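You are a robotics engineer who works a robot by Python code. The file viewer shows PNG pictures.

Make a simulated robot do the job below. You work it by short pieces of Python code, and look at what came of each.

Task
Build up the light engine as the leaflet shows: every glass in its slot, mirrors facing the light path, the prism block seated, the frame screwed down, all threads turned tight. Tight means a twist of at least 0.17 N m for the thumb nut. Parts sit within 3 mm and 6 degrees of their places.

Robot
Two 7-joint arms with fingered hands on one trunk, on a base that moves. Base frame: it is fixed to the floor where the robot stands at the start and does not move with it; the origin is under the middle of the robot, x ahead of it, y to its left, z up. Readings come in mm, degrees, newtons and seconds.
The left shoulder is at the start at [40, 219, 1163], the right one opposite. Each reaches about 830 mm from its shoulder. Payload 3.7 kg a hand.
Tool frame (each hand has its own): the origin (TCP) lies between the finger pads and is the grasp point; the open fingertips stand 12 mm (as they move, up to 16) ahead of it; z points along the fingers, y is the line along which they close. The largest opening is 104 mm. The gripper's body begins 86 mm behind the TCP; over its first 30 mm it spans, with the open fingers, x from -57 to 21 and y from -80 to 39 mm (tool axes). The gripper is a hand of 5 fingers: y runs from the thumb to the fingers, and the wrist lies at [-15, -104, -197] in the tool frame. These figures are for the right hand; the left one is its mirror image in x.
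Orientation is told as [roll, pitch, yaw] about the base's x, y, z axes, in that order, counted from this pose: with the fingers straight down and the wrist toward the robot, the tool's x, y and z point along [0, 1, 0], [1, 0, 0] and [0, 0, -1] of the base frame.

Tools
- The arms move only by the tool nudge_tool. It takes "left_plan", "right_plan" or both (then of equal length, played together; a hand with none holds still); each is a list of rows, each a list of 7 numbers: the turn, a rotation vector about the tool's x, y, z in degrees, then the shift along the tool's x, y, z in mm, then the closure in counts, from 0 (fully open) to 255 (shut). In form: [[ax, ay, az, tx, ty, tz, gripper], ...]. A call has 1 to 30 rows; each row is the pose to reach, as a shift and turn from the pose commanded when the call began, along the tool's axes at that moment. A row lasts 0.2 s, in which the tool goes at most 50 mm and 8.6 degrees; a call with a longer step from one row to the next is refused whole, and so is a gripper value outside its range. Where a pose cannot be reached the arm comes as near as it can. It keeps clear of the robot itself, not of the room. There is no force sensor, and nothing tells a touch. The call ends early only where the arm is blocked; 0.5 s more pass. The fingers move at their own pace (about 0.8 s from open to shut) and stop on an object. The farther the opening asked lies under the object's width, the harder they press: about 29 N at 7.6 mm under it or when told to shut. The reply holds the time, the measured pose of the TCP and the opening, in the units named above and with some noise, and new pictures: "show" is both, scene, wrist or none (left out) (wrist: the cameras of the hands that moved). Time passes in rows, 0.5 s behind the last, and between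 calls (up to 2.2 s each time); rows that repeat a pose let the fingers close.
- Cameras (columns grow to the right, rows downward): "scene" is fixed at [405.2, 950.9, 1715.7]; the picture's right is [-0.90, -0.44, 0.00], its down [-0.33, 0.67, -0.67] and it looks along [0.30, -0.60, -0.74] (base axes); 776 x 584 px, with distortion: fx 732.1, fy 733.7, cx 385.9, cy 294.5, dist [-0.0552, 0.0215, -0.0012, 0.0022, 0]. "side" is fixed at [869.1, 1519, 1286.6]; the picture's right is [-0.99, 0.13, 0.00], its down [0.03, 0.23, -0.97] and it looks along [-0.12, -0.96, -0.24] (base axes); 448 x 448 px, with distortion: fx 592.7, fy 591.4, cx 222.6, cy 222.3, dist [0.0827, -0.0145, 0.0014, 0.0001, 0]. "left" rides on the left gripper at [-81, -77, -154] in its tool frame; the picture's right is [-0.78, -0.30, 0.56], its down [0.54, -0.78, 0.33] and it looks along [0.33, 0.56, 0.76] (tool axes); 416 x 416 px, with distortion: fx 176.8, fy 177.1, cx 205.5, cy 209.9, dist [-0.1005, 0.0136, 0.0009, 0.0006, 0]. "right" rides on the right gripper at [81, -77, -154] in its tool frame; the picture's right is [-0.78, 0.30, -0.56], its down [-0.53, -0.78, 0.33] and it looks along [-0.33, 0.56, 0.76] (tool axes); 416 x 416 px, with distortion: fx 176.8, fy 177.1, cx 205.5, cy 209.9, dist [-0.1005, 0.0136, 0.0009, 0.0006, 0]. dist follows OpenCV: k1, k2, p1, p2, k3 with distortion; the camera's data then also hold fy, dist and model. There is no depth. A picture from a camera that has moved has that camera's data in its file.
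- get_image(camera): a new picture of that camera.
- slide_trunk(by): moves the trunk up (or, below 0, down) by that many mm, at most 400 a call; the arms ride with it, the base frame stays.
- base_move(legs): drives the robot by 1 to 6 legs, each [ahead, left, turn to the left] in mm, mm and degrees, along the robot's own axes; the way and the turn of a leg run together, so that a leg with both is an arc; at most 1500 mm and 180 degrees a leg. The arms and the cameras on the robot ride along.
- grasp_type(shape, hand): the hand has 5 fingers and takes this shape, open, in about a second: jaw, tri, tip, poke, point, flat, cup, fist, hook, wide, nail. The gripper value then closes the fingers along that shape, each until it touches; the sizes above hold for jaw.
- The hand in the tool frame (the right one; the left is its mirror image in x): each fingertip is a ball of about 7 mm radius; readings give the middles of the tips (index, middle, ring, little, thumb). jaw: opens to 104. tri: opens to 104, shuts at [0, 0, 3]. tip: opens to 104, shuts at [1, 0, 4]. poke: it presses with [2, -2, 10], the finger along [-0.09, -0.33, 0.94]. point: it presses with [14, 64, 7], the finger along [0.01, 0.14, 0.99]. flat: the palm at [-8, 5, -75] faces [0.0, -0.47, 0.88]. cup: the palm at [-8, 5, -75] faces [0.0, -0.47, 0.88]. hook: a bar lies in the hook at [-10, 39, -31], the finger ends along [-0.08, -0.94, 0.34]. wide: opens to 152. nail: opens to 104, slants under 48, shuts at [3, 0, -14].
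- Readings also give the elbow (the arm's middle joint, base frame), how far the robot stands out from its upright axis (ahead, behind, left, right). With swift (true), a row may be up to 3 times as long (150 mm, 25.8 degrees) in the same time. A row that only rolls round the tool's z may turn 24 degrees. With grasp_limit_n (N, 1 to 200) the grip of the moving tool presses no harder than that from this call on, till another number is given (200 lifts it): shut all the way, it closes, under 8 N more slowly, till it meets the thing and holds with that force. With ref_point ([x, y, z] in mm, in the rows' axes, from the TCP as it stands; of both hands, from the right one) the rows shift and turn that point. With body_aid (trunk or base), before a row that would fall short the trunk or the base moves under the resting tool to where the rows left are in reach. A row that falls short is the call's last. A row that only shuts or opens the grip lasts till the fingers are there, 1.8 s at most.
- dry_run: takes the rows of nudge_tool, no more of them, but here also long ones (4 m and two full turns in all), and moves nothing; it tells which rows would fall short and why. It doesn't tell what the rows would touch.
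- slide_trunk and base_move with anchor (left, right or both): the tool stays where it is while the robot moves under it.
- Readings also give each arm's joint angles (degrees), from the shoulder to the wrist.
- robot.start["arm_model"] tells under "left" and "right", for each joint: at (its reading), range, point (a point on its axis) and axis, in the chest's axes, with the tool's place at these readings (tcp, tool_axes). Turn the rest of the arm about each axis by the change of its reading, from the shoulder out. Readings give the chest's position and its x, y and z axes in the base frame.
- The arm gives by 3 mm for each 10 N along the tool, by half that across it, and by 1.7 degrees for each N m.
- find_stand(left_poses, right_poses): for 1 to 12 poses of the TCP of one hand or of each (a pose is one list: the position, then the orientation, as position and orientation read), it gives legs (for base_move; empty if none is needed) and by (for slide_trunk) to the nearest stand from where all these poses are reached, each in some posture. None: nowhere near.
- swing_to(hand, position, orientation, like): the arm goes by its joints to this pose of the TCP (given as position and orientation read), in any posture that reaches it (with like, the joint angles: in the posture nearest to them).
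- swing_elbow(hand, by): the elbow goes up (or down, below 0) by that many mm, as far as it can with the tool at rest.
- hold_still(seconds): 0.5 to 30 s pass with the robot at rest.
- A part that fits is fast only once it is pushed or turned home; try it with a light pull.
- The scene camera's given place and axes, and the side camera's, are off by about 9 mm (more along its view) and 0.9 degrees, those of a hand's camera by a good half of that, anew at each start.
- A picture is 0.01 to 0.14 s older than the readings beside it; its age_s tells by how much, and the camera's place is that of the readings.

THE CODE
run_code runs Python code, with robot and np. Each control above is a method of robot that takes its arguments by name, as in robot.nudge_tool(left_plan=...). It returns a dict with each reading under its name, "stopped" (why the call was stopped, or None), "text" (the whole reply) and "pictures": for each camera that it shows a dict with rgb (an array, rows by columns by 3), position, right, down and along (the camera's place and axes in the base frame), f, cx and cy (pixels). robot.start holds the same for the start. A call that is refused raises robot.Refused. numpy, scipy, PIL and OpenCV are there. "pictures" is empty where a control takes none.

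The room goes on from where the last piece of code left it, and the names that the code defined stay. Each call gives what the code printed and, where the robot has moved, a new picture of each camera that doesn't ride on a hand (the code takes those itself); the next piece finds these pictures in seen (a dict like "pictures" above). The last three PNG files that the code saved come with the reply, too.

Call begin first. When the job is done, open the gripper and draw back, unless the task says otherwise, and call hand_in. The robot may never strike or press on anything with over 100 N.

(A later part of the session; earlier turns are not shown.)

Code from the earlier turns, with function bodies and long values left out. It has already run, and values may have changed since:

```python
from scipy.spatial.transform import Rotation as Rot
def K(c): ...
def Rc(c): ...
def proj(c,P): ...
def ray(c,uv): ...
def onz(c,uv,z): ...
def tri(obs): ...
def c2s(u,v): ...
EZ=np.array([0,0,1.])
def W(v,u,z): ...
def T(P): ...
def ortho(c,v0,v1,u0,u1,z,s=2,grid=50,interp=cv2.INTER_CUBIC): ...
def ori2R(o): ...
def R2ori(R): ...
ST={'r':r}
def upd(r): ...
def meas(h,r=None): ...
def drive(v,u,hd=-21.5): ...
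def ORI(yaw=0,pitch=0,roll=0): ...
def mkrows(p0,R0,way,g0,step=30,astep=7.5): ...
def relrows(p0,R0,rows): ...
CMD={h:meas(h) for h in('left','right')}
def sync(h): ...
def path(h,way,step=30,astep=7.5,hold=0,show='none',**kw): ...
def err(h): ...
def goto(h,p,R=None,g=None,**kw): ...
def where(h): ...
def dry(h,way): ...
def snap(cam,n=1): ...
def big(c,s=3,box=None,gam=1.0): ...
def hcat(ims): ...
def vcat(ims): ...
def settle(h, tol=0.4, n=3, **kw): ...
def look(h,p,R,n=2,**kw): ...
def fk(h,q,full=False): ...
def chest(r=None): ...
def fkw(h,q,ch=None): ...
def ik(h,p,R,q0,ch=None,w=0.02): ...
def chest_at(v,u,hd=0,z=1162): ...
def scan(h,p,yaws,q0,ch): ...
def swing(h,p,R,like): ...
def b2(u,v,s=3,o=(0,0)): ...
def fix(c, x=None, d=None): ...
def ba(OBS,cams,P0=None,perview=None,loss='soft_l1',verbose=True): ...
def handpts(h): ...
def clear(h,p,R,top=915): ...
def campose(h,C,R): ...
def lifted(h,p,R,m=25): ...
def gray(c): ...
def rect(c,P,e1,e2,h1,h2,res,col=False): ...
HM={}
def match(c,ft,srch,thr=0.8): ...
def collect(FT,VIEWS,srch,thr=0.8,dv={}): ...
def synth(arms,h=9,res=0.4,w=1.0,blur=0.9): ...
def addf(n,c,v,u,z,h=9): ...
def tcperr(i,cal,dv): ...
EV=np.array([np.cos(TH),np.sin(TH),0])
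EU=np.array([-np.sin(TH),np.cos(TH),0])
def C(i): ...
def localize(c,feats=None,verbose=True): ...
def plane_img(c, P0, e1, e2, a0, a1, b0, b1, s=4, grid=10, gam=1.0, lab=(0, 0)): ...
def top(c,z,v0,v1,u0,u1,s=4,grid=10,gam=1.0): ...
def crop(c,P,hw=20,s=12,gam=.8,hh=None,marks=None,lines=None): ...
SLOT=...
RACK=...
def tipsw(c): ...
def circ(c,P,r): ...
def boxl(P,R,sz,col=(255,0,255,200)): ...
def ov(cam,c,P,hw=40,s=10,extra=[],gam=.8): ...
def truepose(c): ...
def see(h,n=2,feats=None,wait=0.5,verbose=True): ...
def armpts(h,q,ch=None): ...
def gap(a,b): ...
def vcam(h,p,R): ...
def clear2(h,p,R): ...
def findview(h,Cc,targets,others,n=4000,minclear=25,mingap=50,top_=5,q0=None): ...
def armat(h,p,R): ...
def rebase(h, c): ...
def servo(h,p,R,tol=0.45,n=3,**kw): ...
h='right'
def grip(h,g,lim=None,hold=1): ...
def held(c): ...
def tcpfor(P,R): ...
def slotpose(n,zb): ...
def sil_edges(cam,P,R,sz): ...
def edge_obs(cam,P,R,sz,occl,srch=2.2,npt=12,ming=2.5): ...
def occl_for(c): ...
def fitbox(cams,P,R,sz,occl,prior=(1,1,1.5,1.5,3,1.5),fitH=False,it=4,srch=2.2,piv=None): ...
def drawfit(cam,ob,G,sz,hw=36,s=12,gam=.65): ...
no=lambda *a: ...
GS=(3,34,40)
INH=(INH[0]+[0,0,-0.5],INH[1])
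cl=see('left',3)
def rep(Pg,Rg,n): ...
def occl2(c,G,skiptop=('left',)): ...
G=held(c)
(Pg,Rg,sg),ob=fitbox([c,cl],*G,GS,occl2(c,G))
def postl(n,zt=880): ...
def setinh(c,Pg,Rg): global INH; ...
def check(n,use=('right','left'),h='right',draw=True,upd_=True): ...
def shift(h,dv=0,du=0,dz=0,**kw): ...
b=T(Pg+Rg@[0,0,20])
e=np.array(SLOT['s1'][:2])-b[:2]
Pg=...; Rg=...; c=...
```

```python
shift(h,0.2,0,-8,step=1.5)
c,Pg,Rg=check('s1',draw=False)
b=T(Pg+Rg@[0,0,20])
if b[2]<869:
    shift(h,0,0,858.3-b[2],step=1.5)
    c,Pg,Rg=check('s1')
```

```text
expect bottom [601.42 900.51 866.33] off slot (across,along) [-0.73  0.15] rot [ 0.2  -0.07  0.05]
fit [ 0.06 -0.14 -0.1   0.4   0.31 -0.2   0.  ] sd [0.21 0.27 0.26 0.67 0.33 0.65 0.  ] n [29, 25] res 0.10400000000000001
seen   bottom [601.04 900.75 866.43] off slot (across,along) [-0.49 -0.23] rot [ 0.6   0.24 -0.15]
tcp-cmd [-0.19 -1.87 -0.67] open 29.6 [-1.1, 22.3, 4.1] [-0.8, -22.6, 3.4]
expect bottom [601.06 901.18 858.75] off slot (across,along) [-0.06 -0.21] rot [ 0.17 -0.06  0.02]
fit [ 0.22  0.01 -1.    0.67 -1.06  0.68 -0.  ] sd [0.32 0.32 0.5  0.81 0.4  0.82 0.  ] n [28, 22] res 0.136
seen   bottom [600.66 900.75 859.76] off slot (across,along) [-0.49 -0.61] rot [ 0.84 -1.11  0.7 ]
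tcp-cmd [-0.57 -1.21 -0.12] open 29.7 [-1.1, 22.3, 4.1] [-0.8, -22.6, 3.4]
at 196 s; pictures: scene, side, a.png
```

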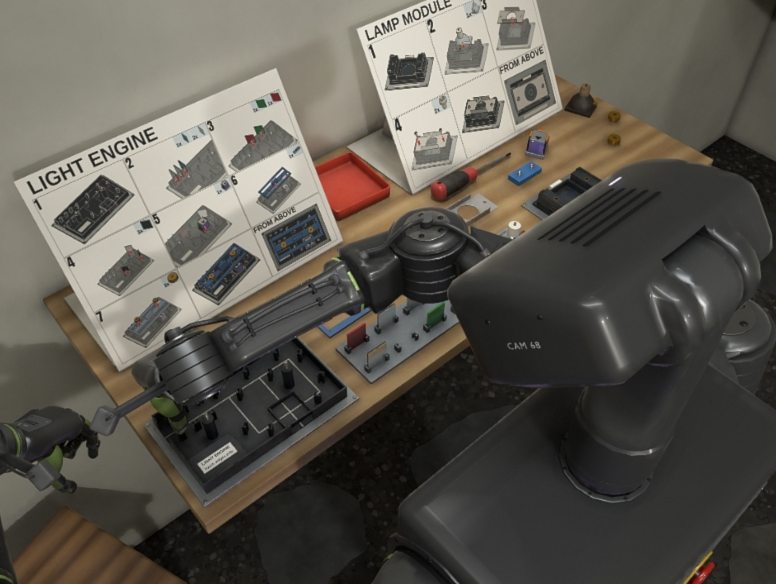

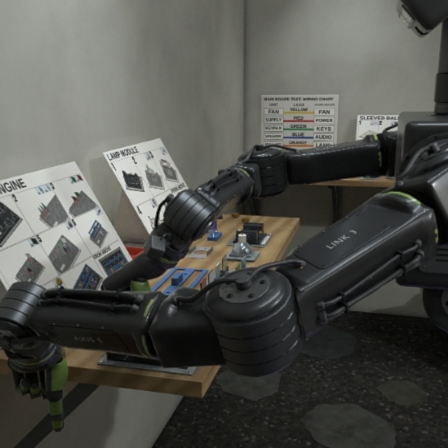

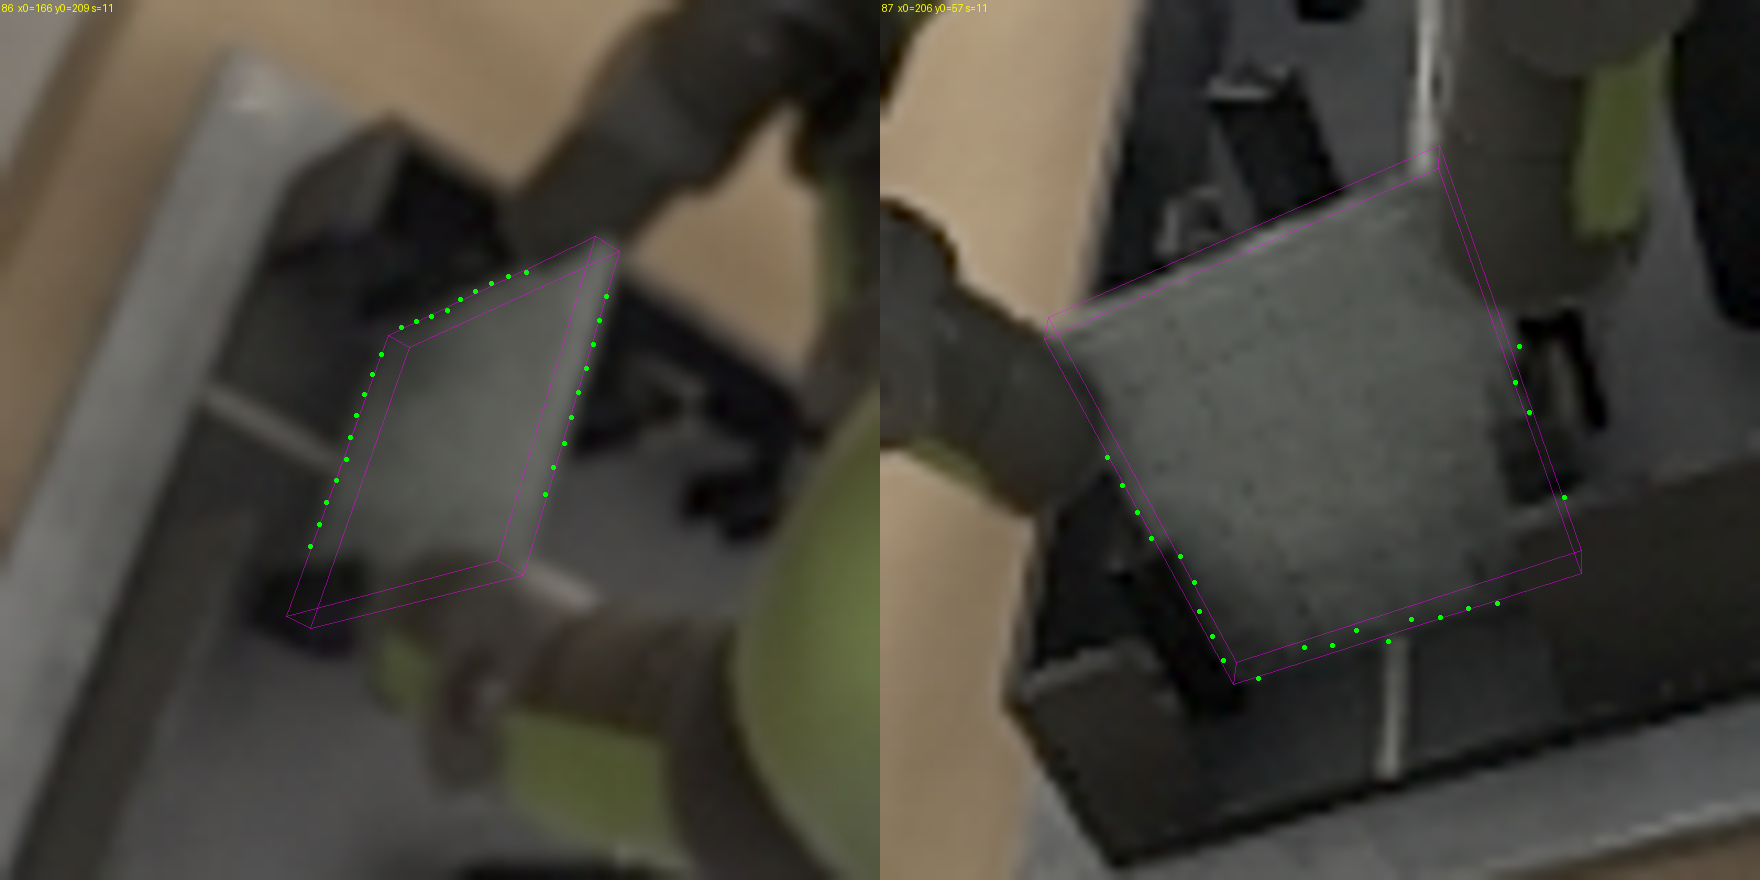

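```python
shift(h,0,0,-1.0)
grip(h,156,None,2)
shift(h,0,0,20,step=4); shift(h,0,0,50,step=20)
def seated(n,cams,hw=32,s=9):
    G=slotpose(n,858.8)
    return hcat([crop(cam,G[0],hw,s,.65,lines=boxl(*G,GS,(255,0,255,120))) for cam in cams])
c=see(h,3); cl=see('left',3,wait=0); sc=fix(snap('scene',3))
seated('s1',[c,cl,sc],34,9).save('a.png')
```

```text
grip 156 39.9 [-0.6, 27.2, 3.9] [-1.3, -28.0, 3.5]
pic 88 right true [603.8  901.78 965.66] minus cmd [ 0.3  -1.24  0.04] [-0.05  0.14  0.04] open 40.0
pic 89 left true [ 658.09 1027.39  823.46] minus cmd [-2.15 -1.2   2.11] [-0.06  0.01  0.07] open 39.0
at 201 s; pictures: scene, side, a.png
```

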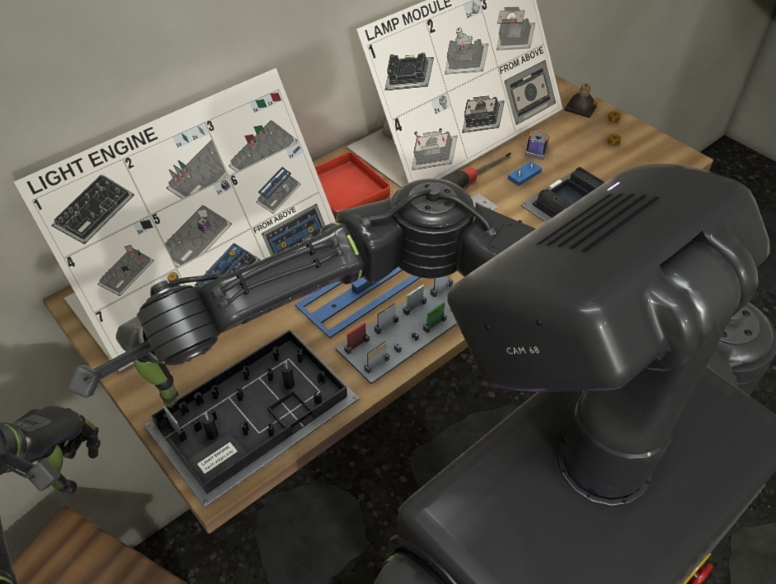

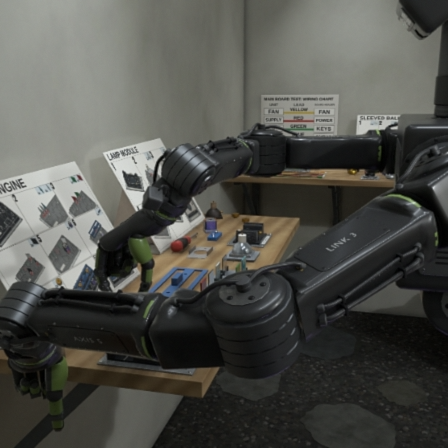

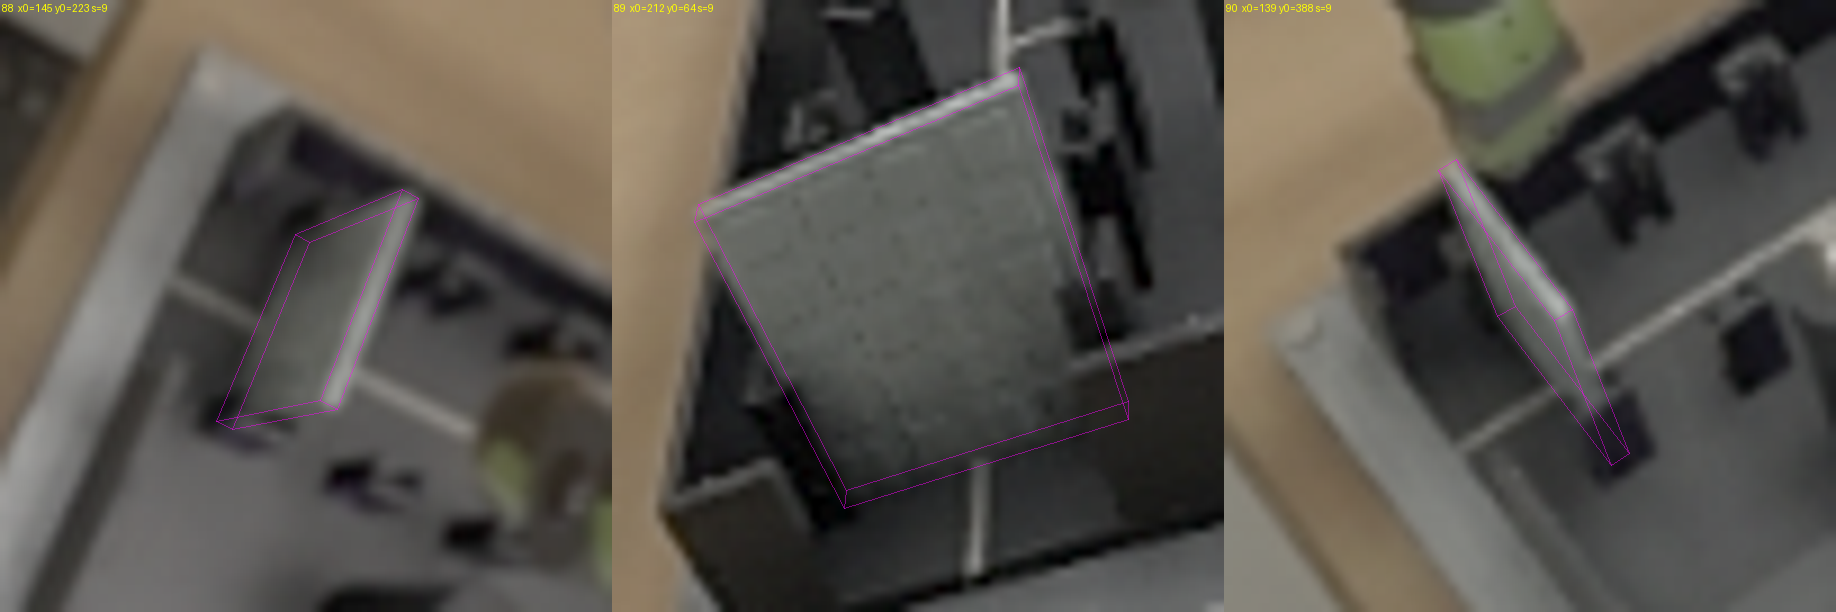

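```python
def cyl(P,r,z0,z1,col=(0,255,255,150)):
    t=np.linspace(0,2*np.pi,40)[:,None]; ring=r*(np.cos(t)*EV+np.sin(t)*EU); P=np.array([P[0],P[1],0])
    return [(P+ring+z*EZ,col) for z in(z0,z1)]
S1=W(563.25,869.24,0); S2=W(563.25,741.24,0)
ln=lambda S:cyl(S,9,858.8,900)+cyl(S,3,900,913,(255,0,255,150))
hcat([crop(cam,S+EZ*892,32,7,.55,45,lines=ln(S)) for cam,S in((C(76),S1),(C(33),S1),(C(39),S2),(C(27),S2))]).save('b.png')
def pick(n,zt=894.5,h='right',yaw=90,lim=6):
    global INH
    v,u=RACK[n]; s=1 if h=='right' else -1
    path(h,[(np.r_[CMD[h][0][:2],max(CMD[h][0][2],965)],CMD[h][1]),(W(v,u+s*.8,965),ORI(yaw),156)],step=30)
    goto(h,W(v,u+s*.8,918),ORI(yaw),step=12)
    c=servo(h,W(v,u+s*.8,912),ORI(yaw),n=2,step=5)
    goto(h,W(v,u+s*.8,zt),ORI(yaw),step=5)
    c=see(h,2); e=T(c['true'][0])-[v,u+s*.8,zt]
    if np.abs(e).max()>0.6:
        shift(h,*(-e)); c=see(h,2); e=T(c['true'][0])-[v,u+s*.8,zt]
    assert np.abs(e).max()<1.3,e
    r=grip(h,255,lim,3); c0=see(h,3)
    assert 27<r[h+'_opening']<34
    p,R=c0['true']; INH=(R.T@(W(v,u-s*.3,877)-p),R.T@ORI(yaw)); print('INH',INH[0])
    shift(h,0,0,18,step=3); shift(h,0,0,52,step=12)
    c=see(h,3)
    hcat([ov(x,x,held(x)[0],40,11,boxl(*held(x),GS,(255,0,255,120))) for x in(c0,c)]).save('a.png')
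    return c
c=pick('w2',896)
```

```text
servo 91 [1.38 0.81 6.22] [0.27 0.24 0.08]
 servo 92 [ 0.36 -0.96 -0.41] [-0.02 -0.11  0.13]
pic 93 right true [555.71 505.61 896.11] minus cmd [0.11 0.41 0.11] [-0.11 -0.11  0.09] open 40.0
grip 255 28.1 [0.4, 20.7, 3.8] [0.1, -23.1, 3.0]
pic 94 right true [555.2  505.49 896.28] minus cmd [-0.4   0.29  0.28] [-0.11 -0.09  0.07] open 28.1
INH [-0.36 -1.35 19.28]
pic 95 right true [555.25 503.59 966.32] minus cmd [-0.35 -1.61  0.32] [-0.09 -0.09  0.07] open 28.1
at 216 s; pictures: scene, side, b.png, a.png
```

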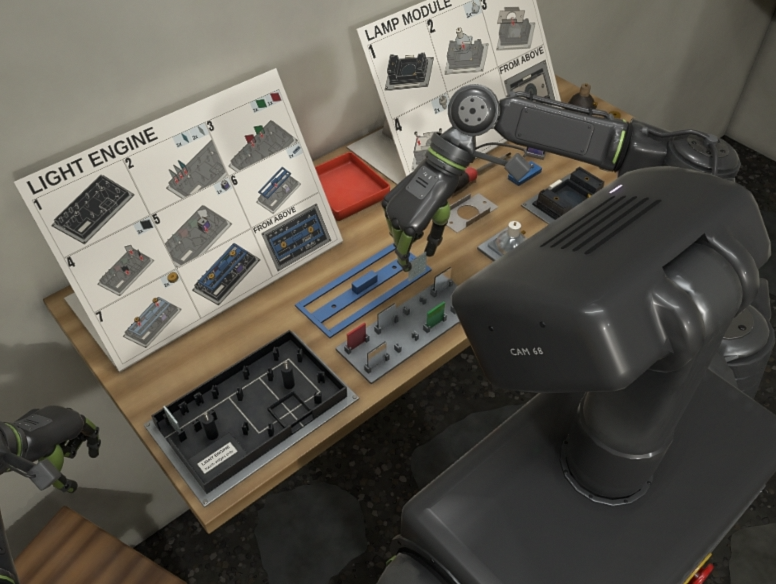

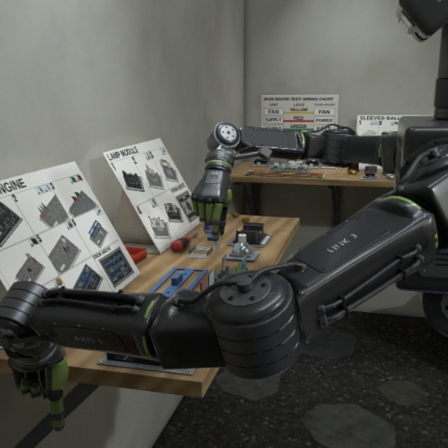

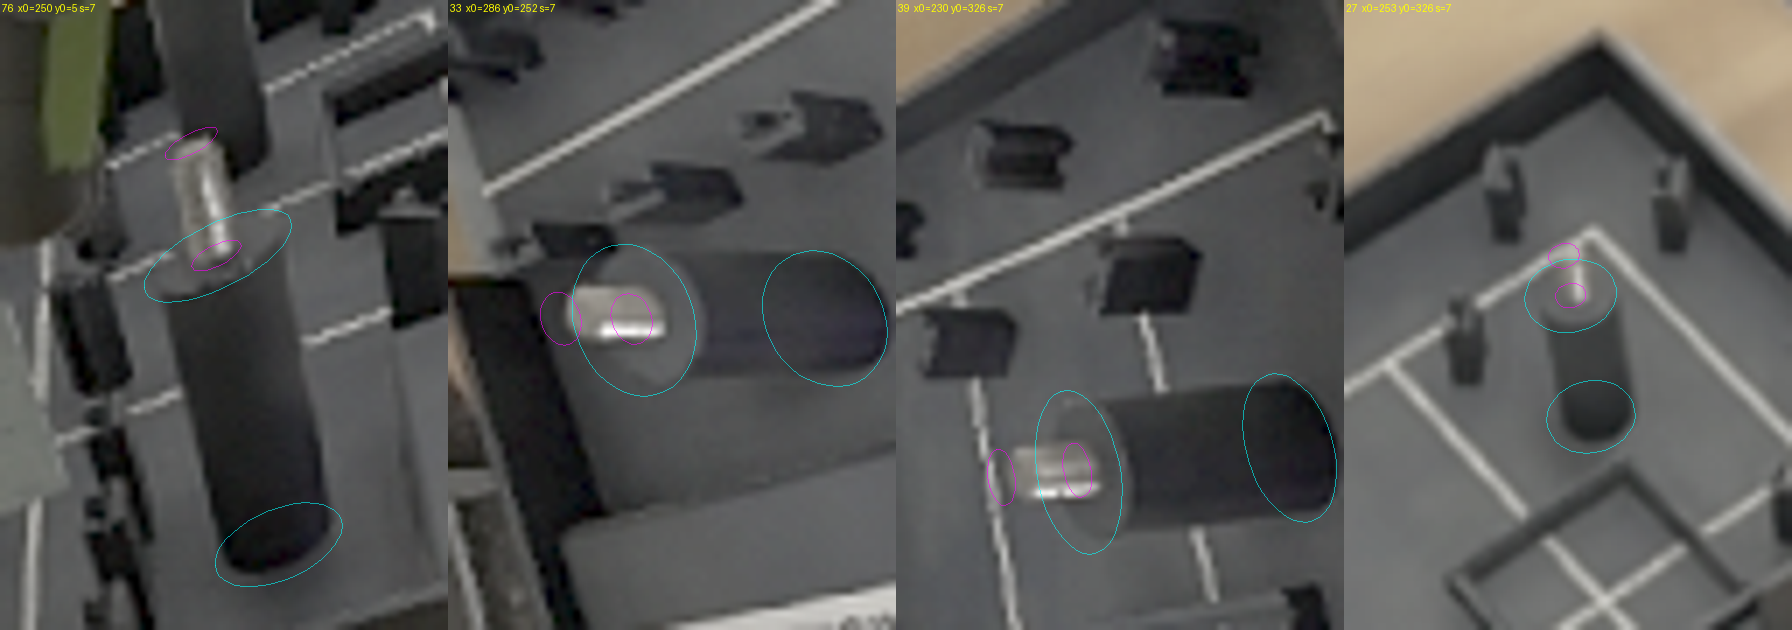

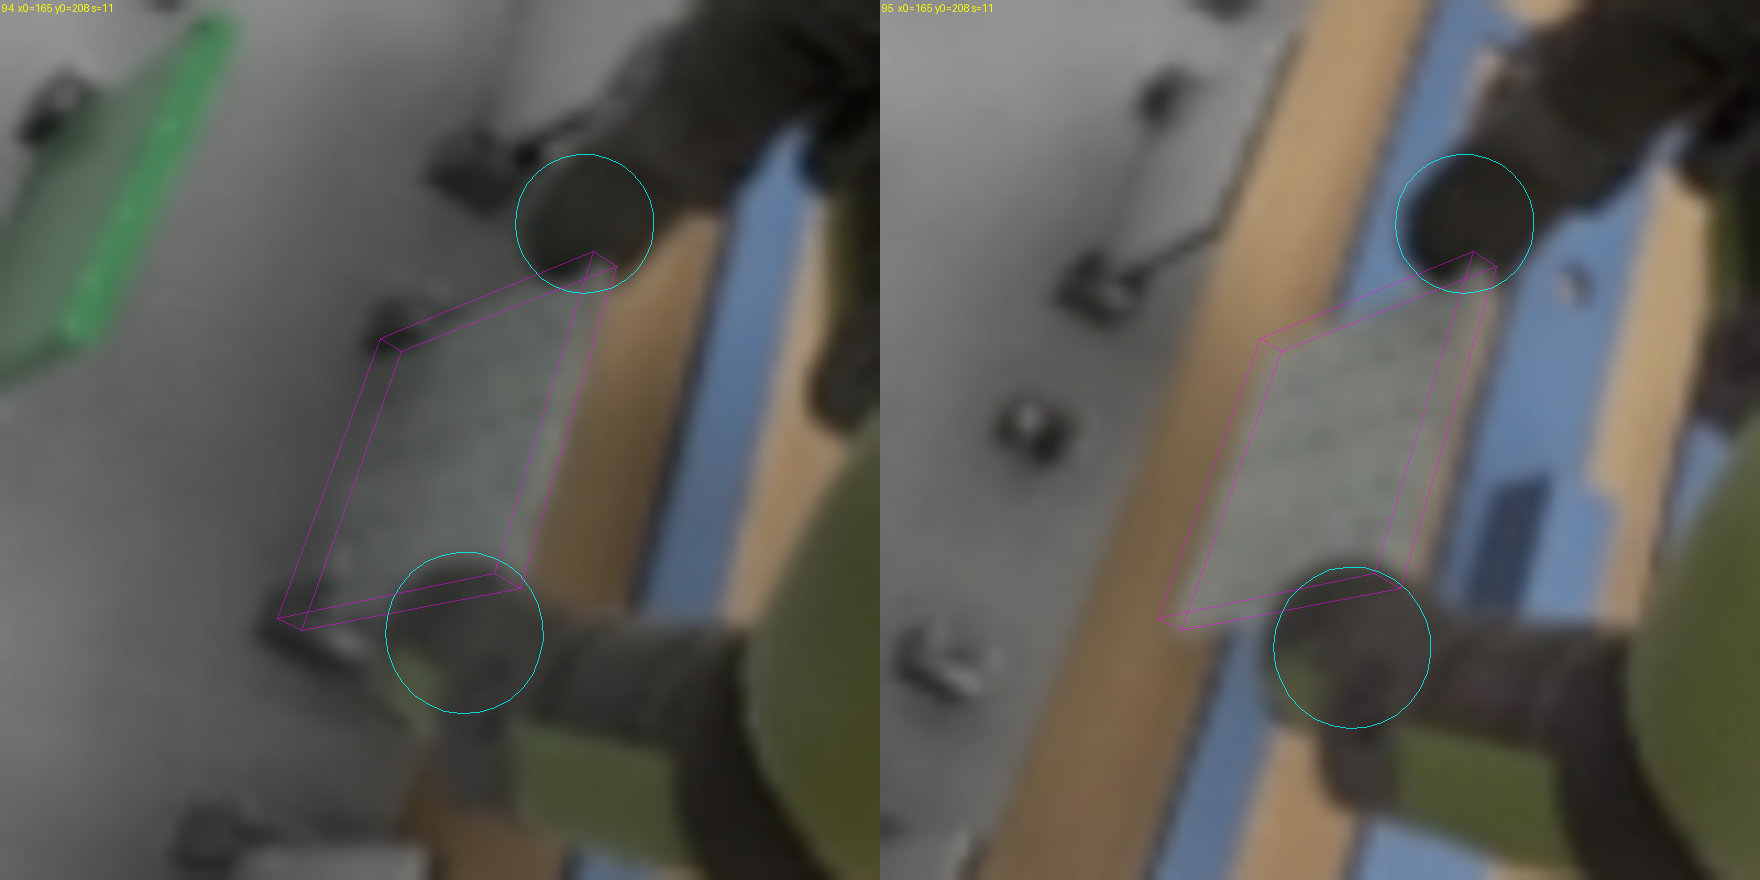

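```python
def carry(n,h='right',zb=905,via=None):
    p,R=tcpfor(*slotpose(n,928)); path(h,(via or [])+[(p,R)],step=25,astep=6)
    goto(h,*tcpfor(*slotpose(n,zb+6)),step=10)
    c=see(h,2,verbose=False); rebase(h,c); goto(h,*tcpfor(*slotpose(n,zb)),step=6)
def align(n,zb=884,use=('right','left'),h='right',tol=0.5):
    c,Pg,Rg=check(n,use,h,draw=False); setinh(c,Pg,Rg); rebase(h,c)
    goto(h,*tcpfor(*slotpose(n,zb)),step=4)
    for i in range(3):
        c,Pg,Rg=check(n,use,h); b=T(Pg+Rg@[0,0,20]); e=np.array(SLOT[n][:2])-b[:2]
        if np.abs(e).max()<tol: break
        if i<2: shift(h,*e,0)
    return e,b
carry('s2')
e,b=align('s2')
```

```text
expect bottom [600.75 876.61 904.13] off slot (across,along) [-0.63 -0.52] rot [ 0.16 -0.16 -0.08]
fit [-0.17 -0.4   0.8   0.34 -2.23 -0.23 -0.  ] sd [0.23 0.22 0.18 0.54 0.43 0.71 0.  ] n [31, 28] res 0.196
seen   bottom [600.14 875.07 903.36] off slot (across,along) [-2.17 -1.13] rot [ 0.5  -2.39 -0.31]
tcp-cmd [-0.42 -0.52 -0.88] open 26.6 [0.4, 20.7, 3.8] [-0.4, -24.2, 2.8]
INH [-1.12 -1.84 20.07] [ 0.23 -2.14 -0.16]
expect bottom [602.35 876.41 884.52] off slot (across,along) [-0.83  1.08] rot [-0.32 -0.25  0.23]
fit [ 1.07 -0.64 -3.24 -0.02  0.15  0.45 -0.  ] sd [0.23 0.27 0.2  0.59 0.41 0.75 0.  ] n [28, 24] res 0.12
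seen   bottom [601.71 877.59 887.74] off slot (across,along) [0.35 0.44] rot [-0.34 -0.1   0.68]
tcp-cmd [ 0.86 -0.65  0.52] open 27.3 [0.4, 20.7, 3.8] [-0.4, -24.2, 2.8]
at 225 s; pictures: scene, side, a.png
```

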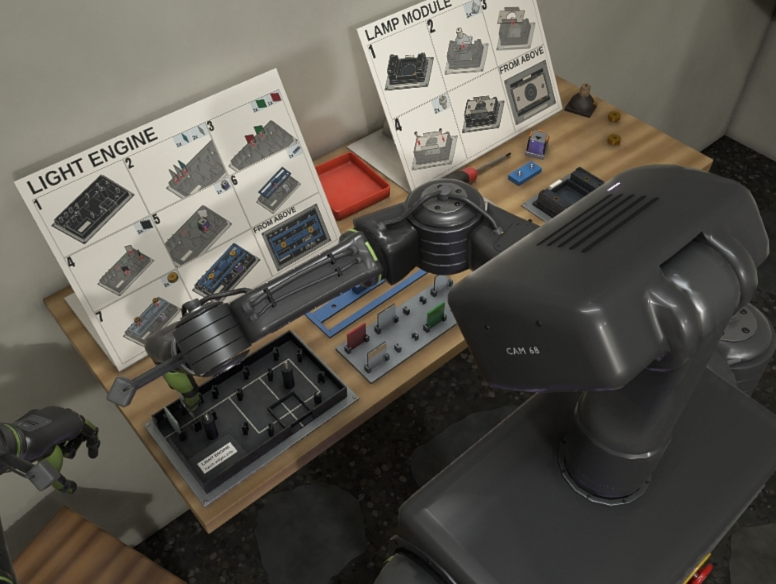

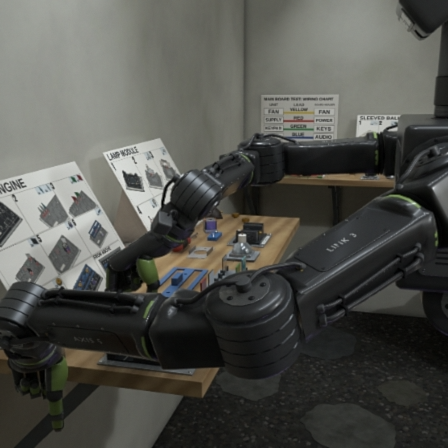

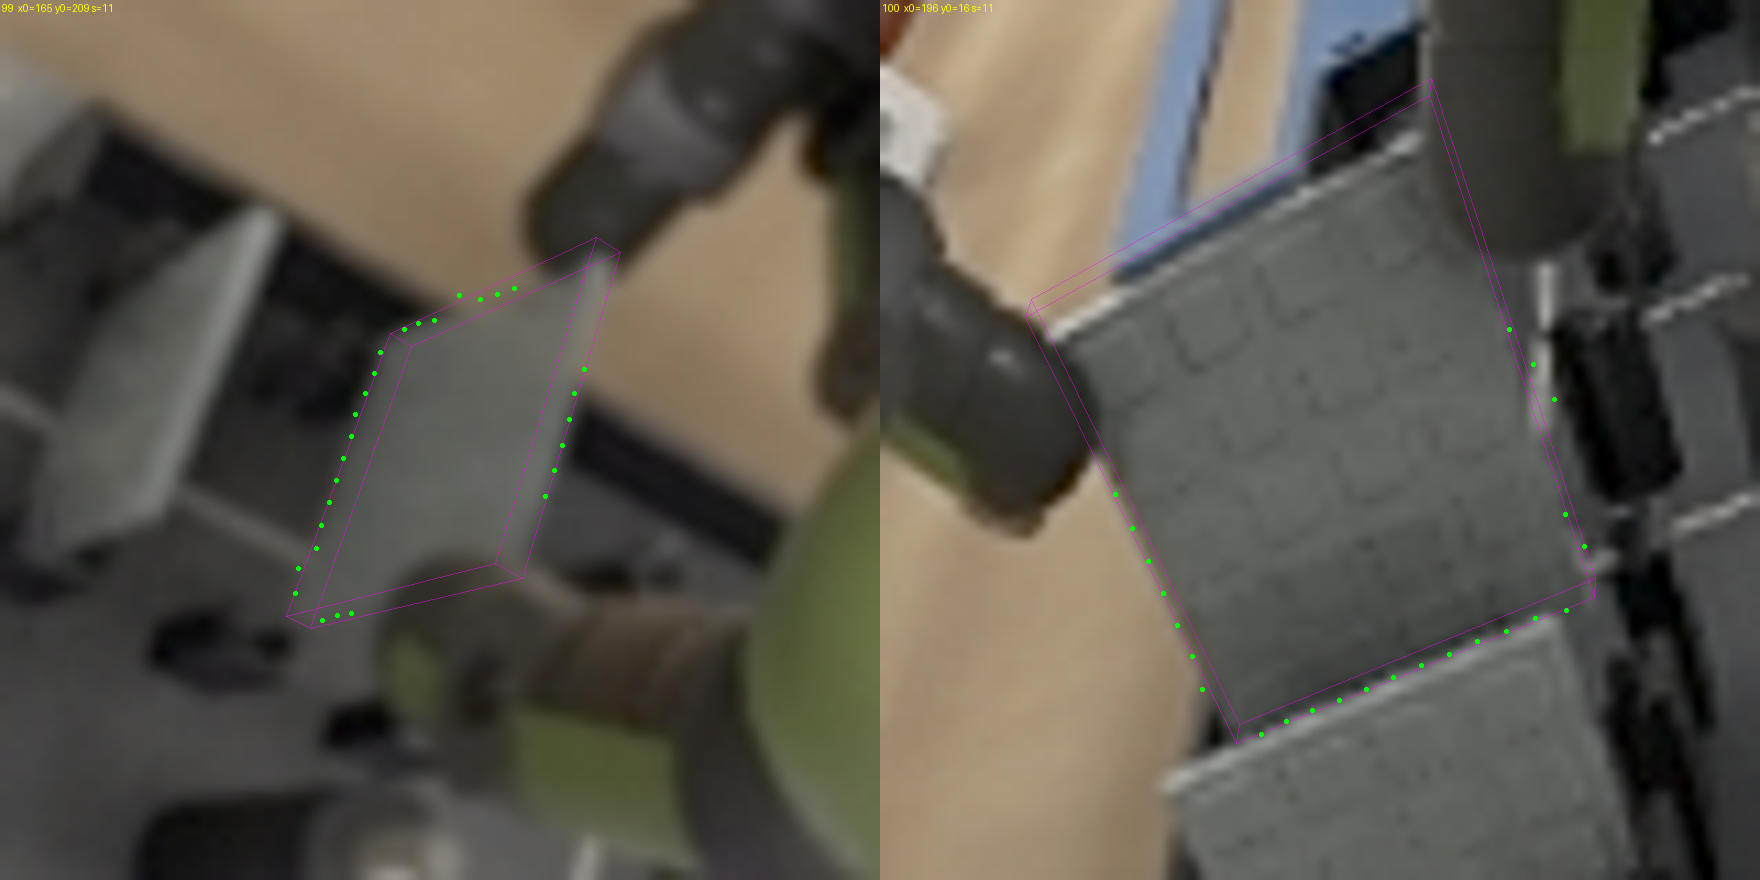

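```python
def showheld(n,use=('right','left'),h='right',hw=40):
    c=see(h,3,verbose=False); cams=[c]+[see(k,3,wait=0,verbose=False) if k in HM else fix(snap(k,3)) for k in use if k!=h]
    G=held(c); rep(*G,n); print('open',ST['r'][h+'_opening'],c['tips'][0],c['tips'][4])
    hcat([crop(cam,G[0],hw,11 if len(cams)<3 else 8,.65,lines=boxl(*G,GS,(255,0,255,120))) for cam in cams]).save('a.png')
    b=T(G[0]+G[1]@[0,0,20]); return c,np.array(SLOT[n][:2])-b[:2],b
c,e,b=showheld('s2',('right','left','scene'))
```

```text
bottom [602.34 876.46 884.57] off slot (across,along) [-0.78  1.07] rot [-0.33 -0.25  0.22]
open 27.3 [0.4, 20.7, 3.8] [-0.4, -24.2, 2.8]
at 226 s; pictures: scene, side, a.png
```

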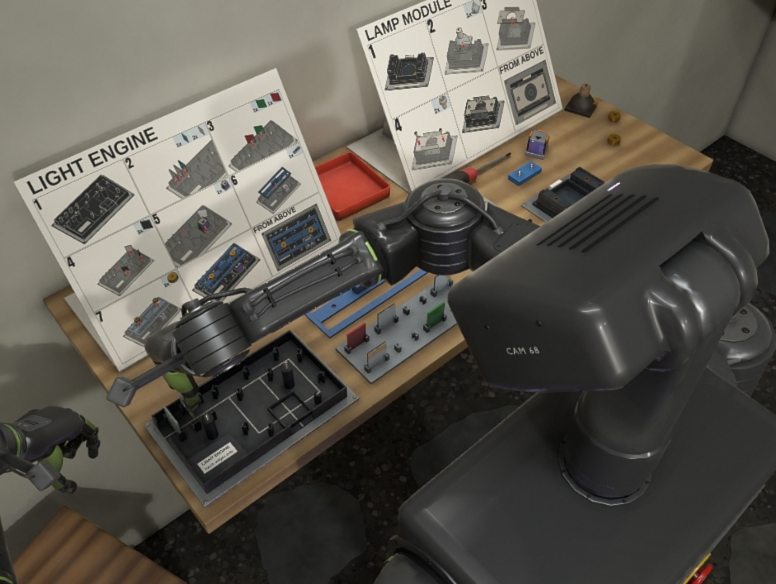

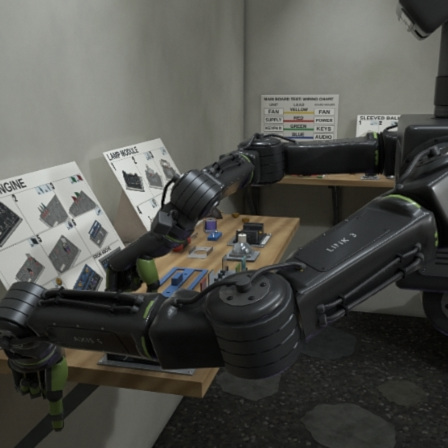

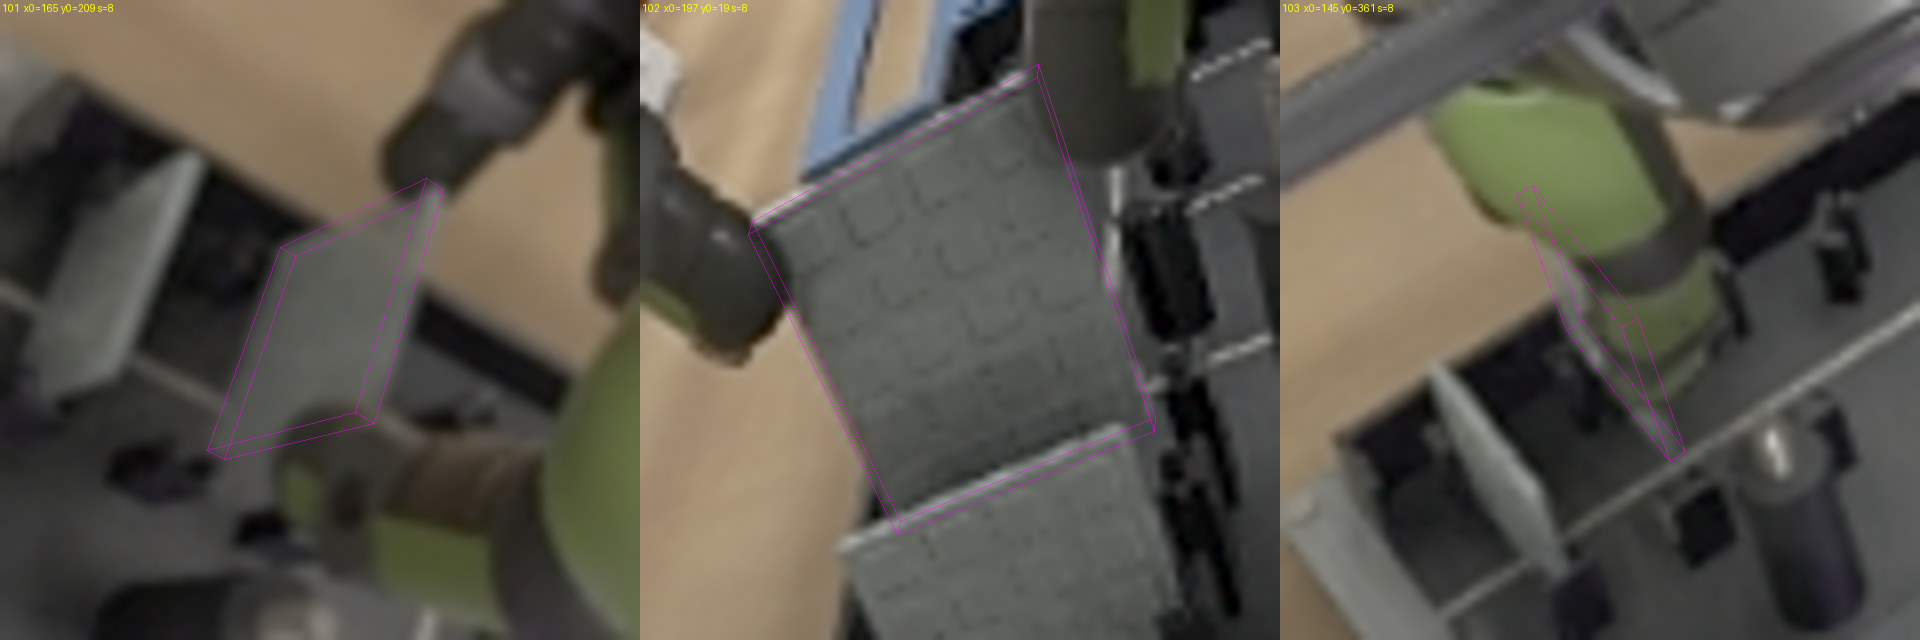

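```python
shift(h,-1.0,0.5,-2)
c,e,b=showheld('s2',('right',))
if np.abs(e).max()<0.9:
    shift(h,*(e*0.7),-10,step=1.5)
    c,e,b=showheld('s2',('right','left','scene'))
```

```text
bottom [601.94 877.48 882.16] off slot (across,along) [0.24 0.67] rot [-0.34 -0.25  0.19]
open 27.3 [0.4, 20.7, 3.8] [-0.4, -24.2, 2.8]
bottom [600.67 877.92 871.85] off slot (across,along) [ 0.68 -0.6 ] rot [-0.17  0.21  0.18]
open 27.3 [0.4, 20.7, 3.8] [-1.3, -23.0, 3.2]
at 229 s; pictures: scene, side, a.png
```

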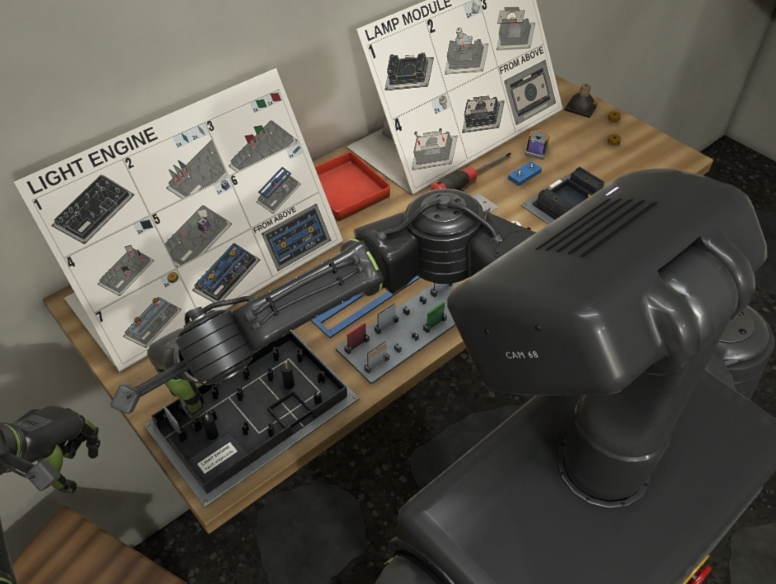

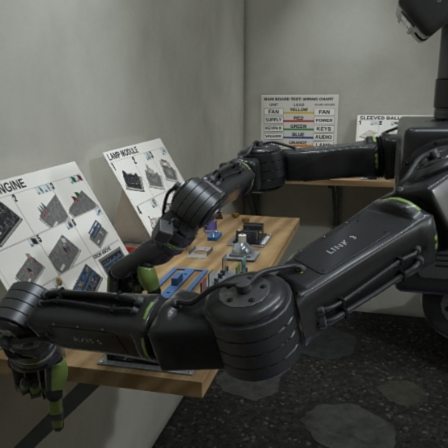

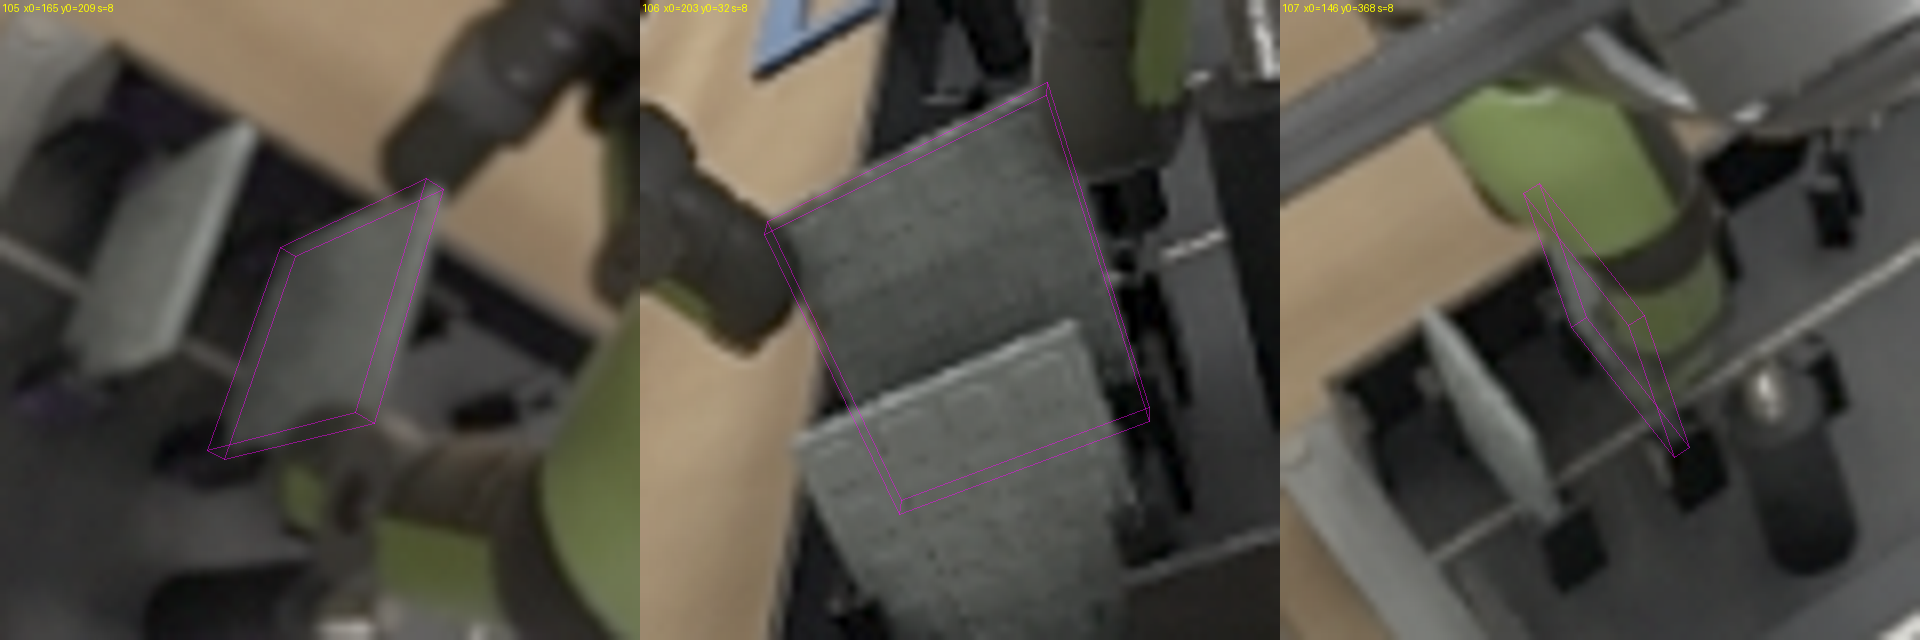

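```python
shift(h,0.6,-0.4,858.5-b[2],step=1.5)
c,e,b=showheld('s2',('right','left','scene'))
```

```text
bottom [601.19 877.46 859.95] off slot (across,along) [ 0.22 -0.08] rot [-0.14  0.18  0.22]
open 27.4 [0.4, 20.7, 3.8] [-1.3, -23.0, 3.2]
at 231 s; pictures: scene, side, a.png
```

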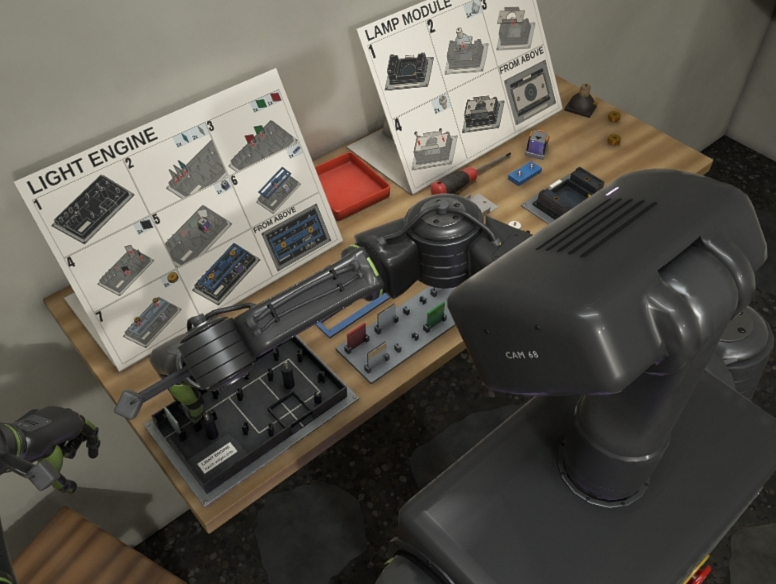

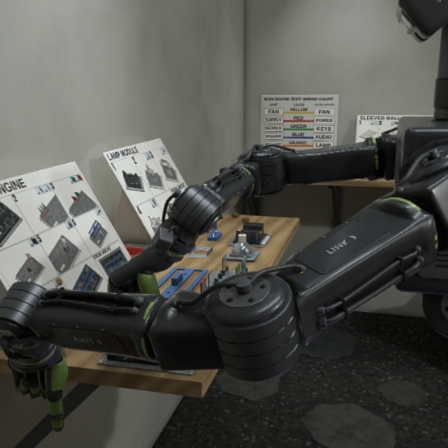

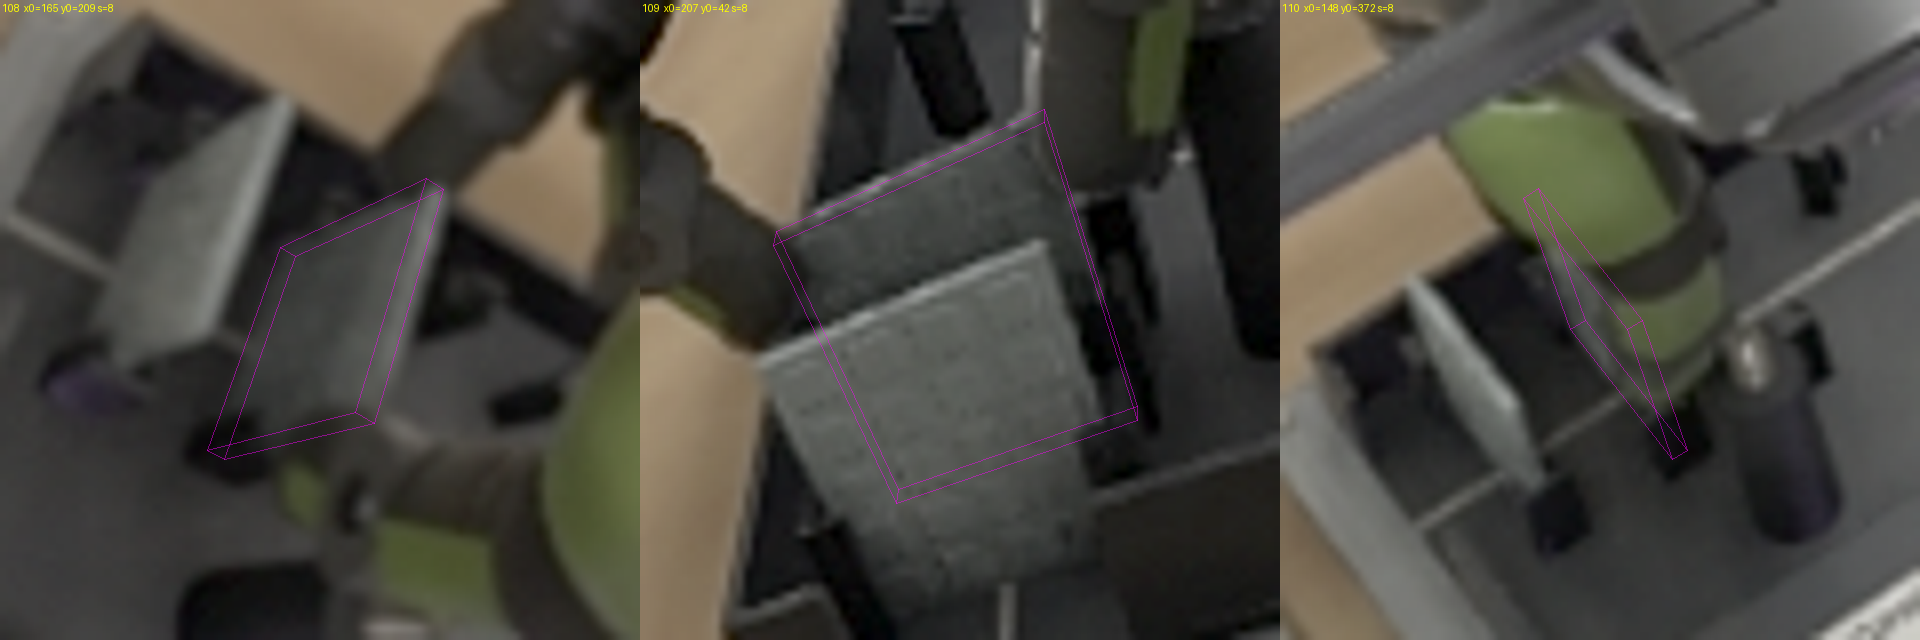

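```python
shift(h,0,0,-1.5)
grip(h,166,None,2)
shift(h,0.3,0,20,step=4); shift(h,0,0,50,step=20)
c=see(h,3); cl=see('left',3,wait=0); sc=fix(snap('scene',3))
seated('s2',[c,cl,sc],34,9).save('b.png')
c=pick('teal',894)
```

```text
grip 166 34.8 [0.3, 26.3, 4.6] [0.4, -25.6, 3.0]
pic 111 right true [603.95 877.7  967.51] minus cmd [1.49 0.16 0.26] [ 0.21 -0.16 -0.16] open 35.0
pic 112 left true [ 658.21 1027.45  823.41] minus cmd [-2.03 -1.14  2.07] [-0.06  0.04  0.05] open 39.0
 servo 114 [2.34 1.37 4.24] [-0.02 -0.33  0.02]
 servo 115 [-0.35  0.56 -0.74] [0.35 0.05 0.07]
pic 116 right true [510.36 448.61 894.37] minus cmd [0.66 0.61 0.37] [-0.   -0.1   0.04] open 37.2
pic 117 right true [507.55 446.37 892.99] minus cmd [-1.49 -1.03 -0.65] [ 0.05 -0.28 -0.01] open 37.2
Traceback (most recent call last):
  File "code50", line 7, in <module>
    c=pick('teal',894)
  File "code45", line 18, in pick
    assert np.abs(e).max()<1.3,e
           ^^^^^^^^^^^^^^^^^^^
AssertionError: [-2.15 -1.63 -1.01]
at 247 s; pictures: scene, side, b.png
```

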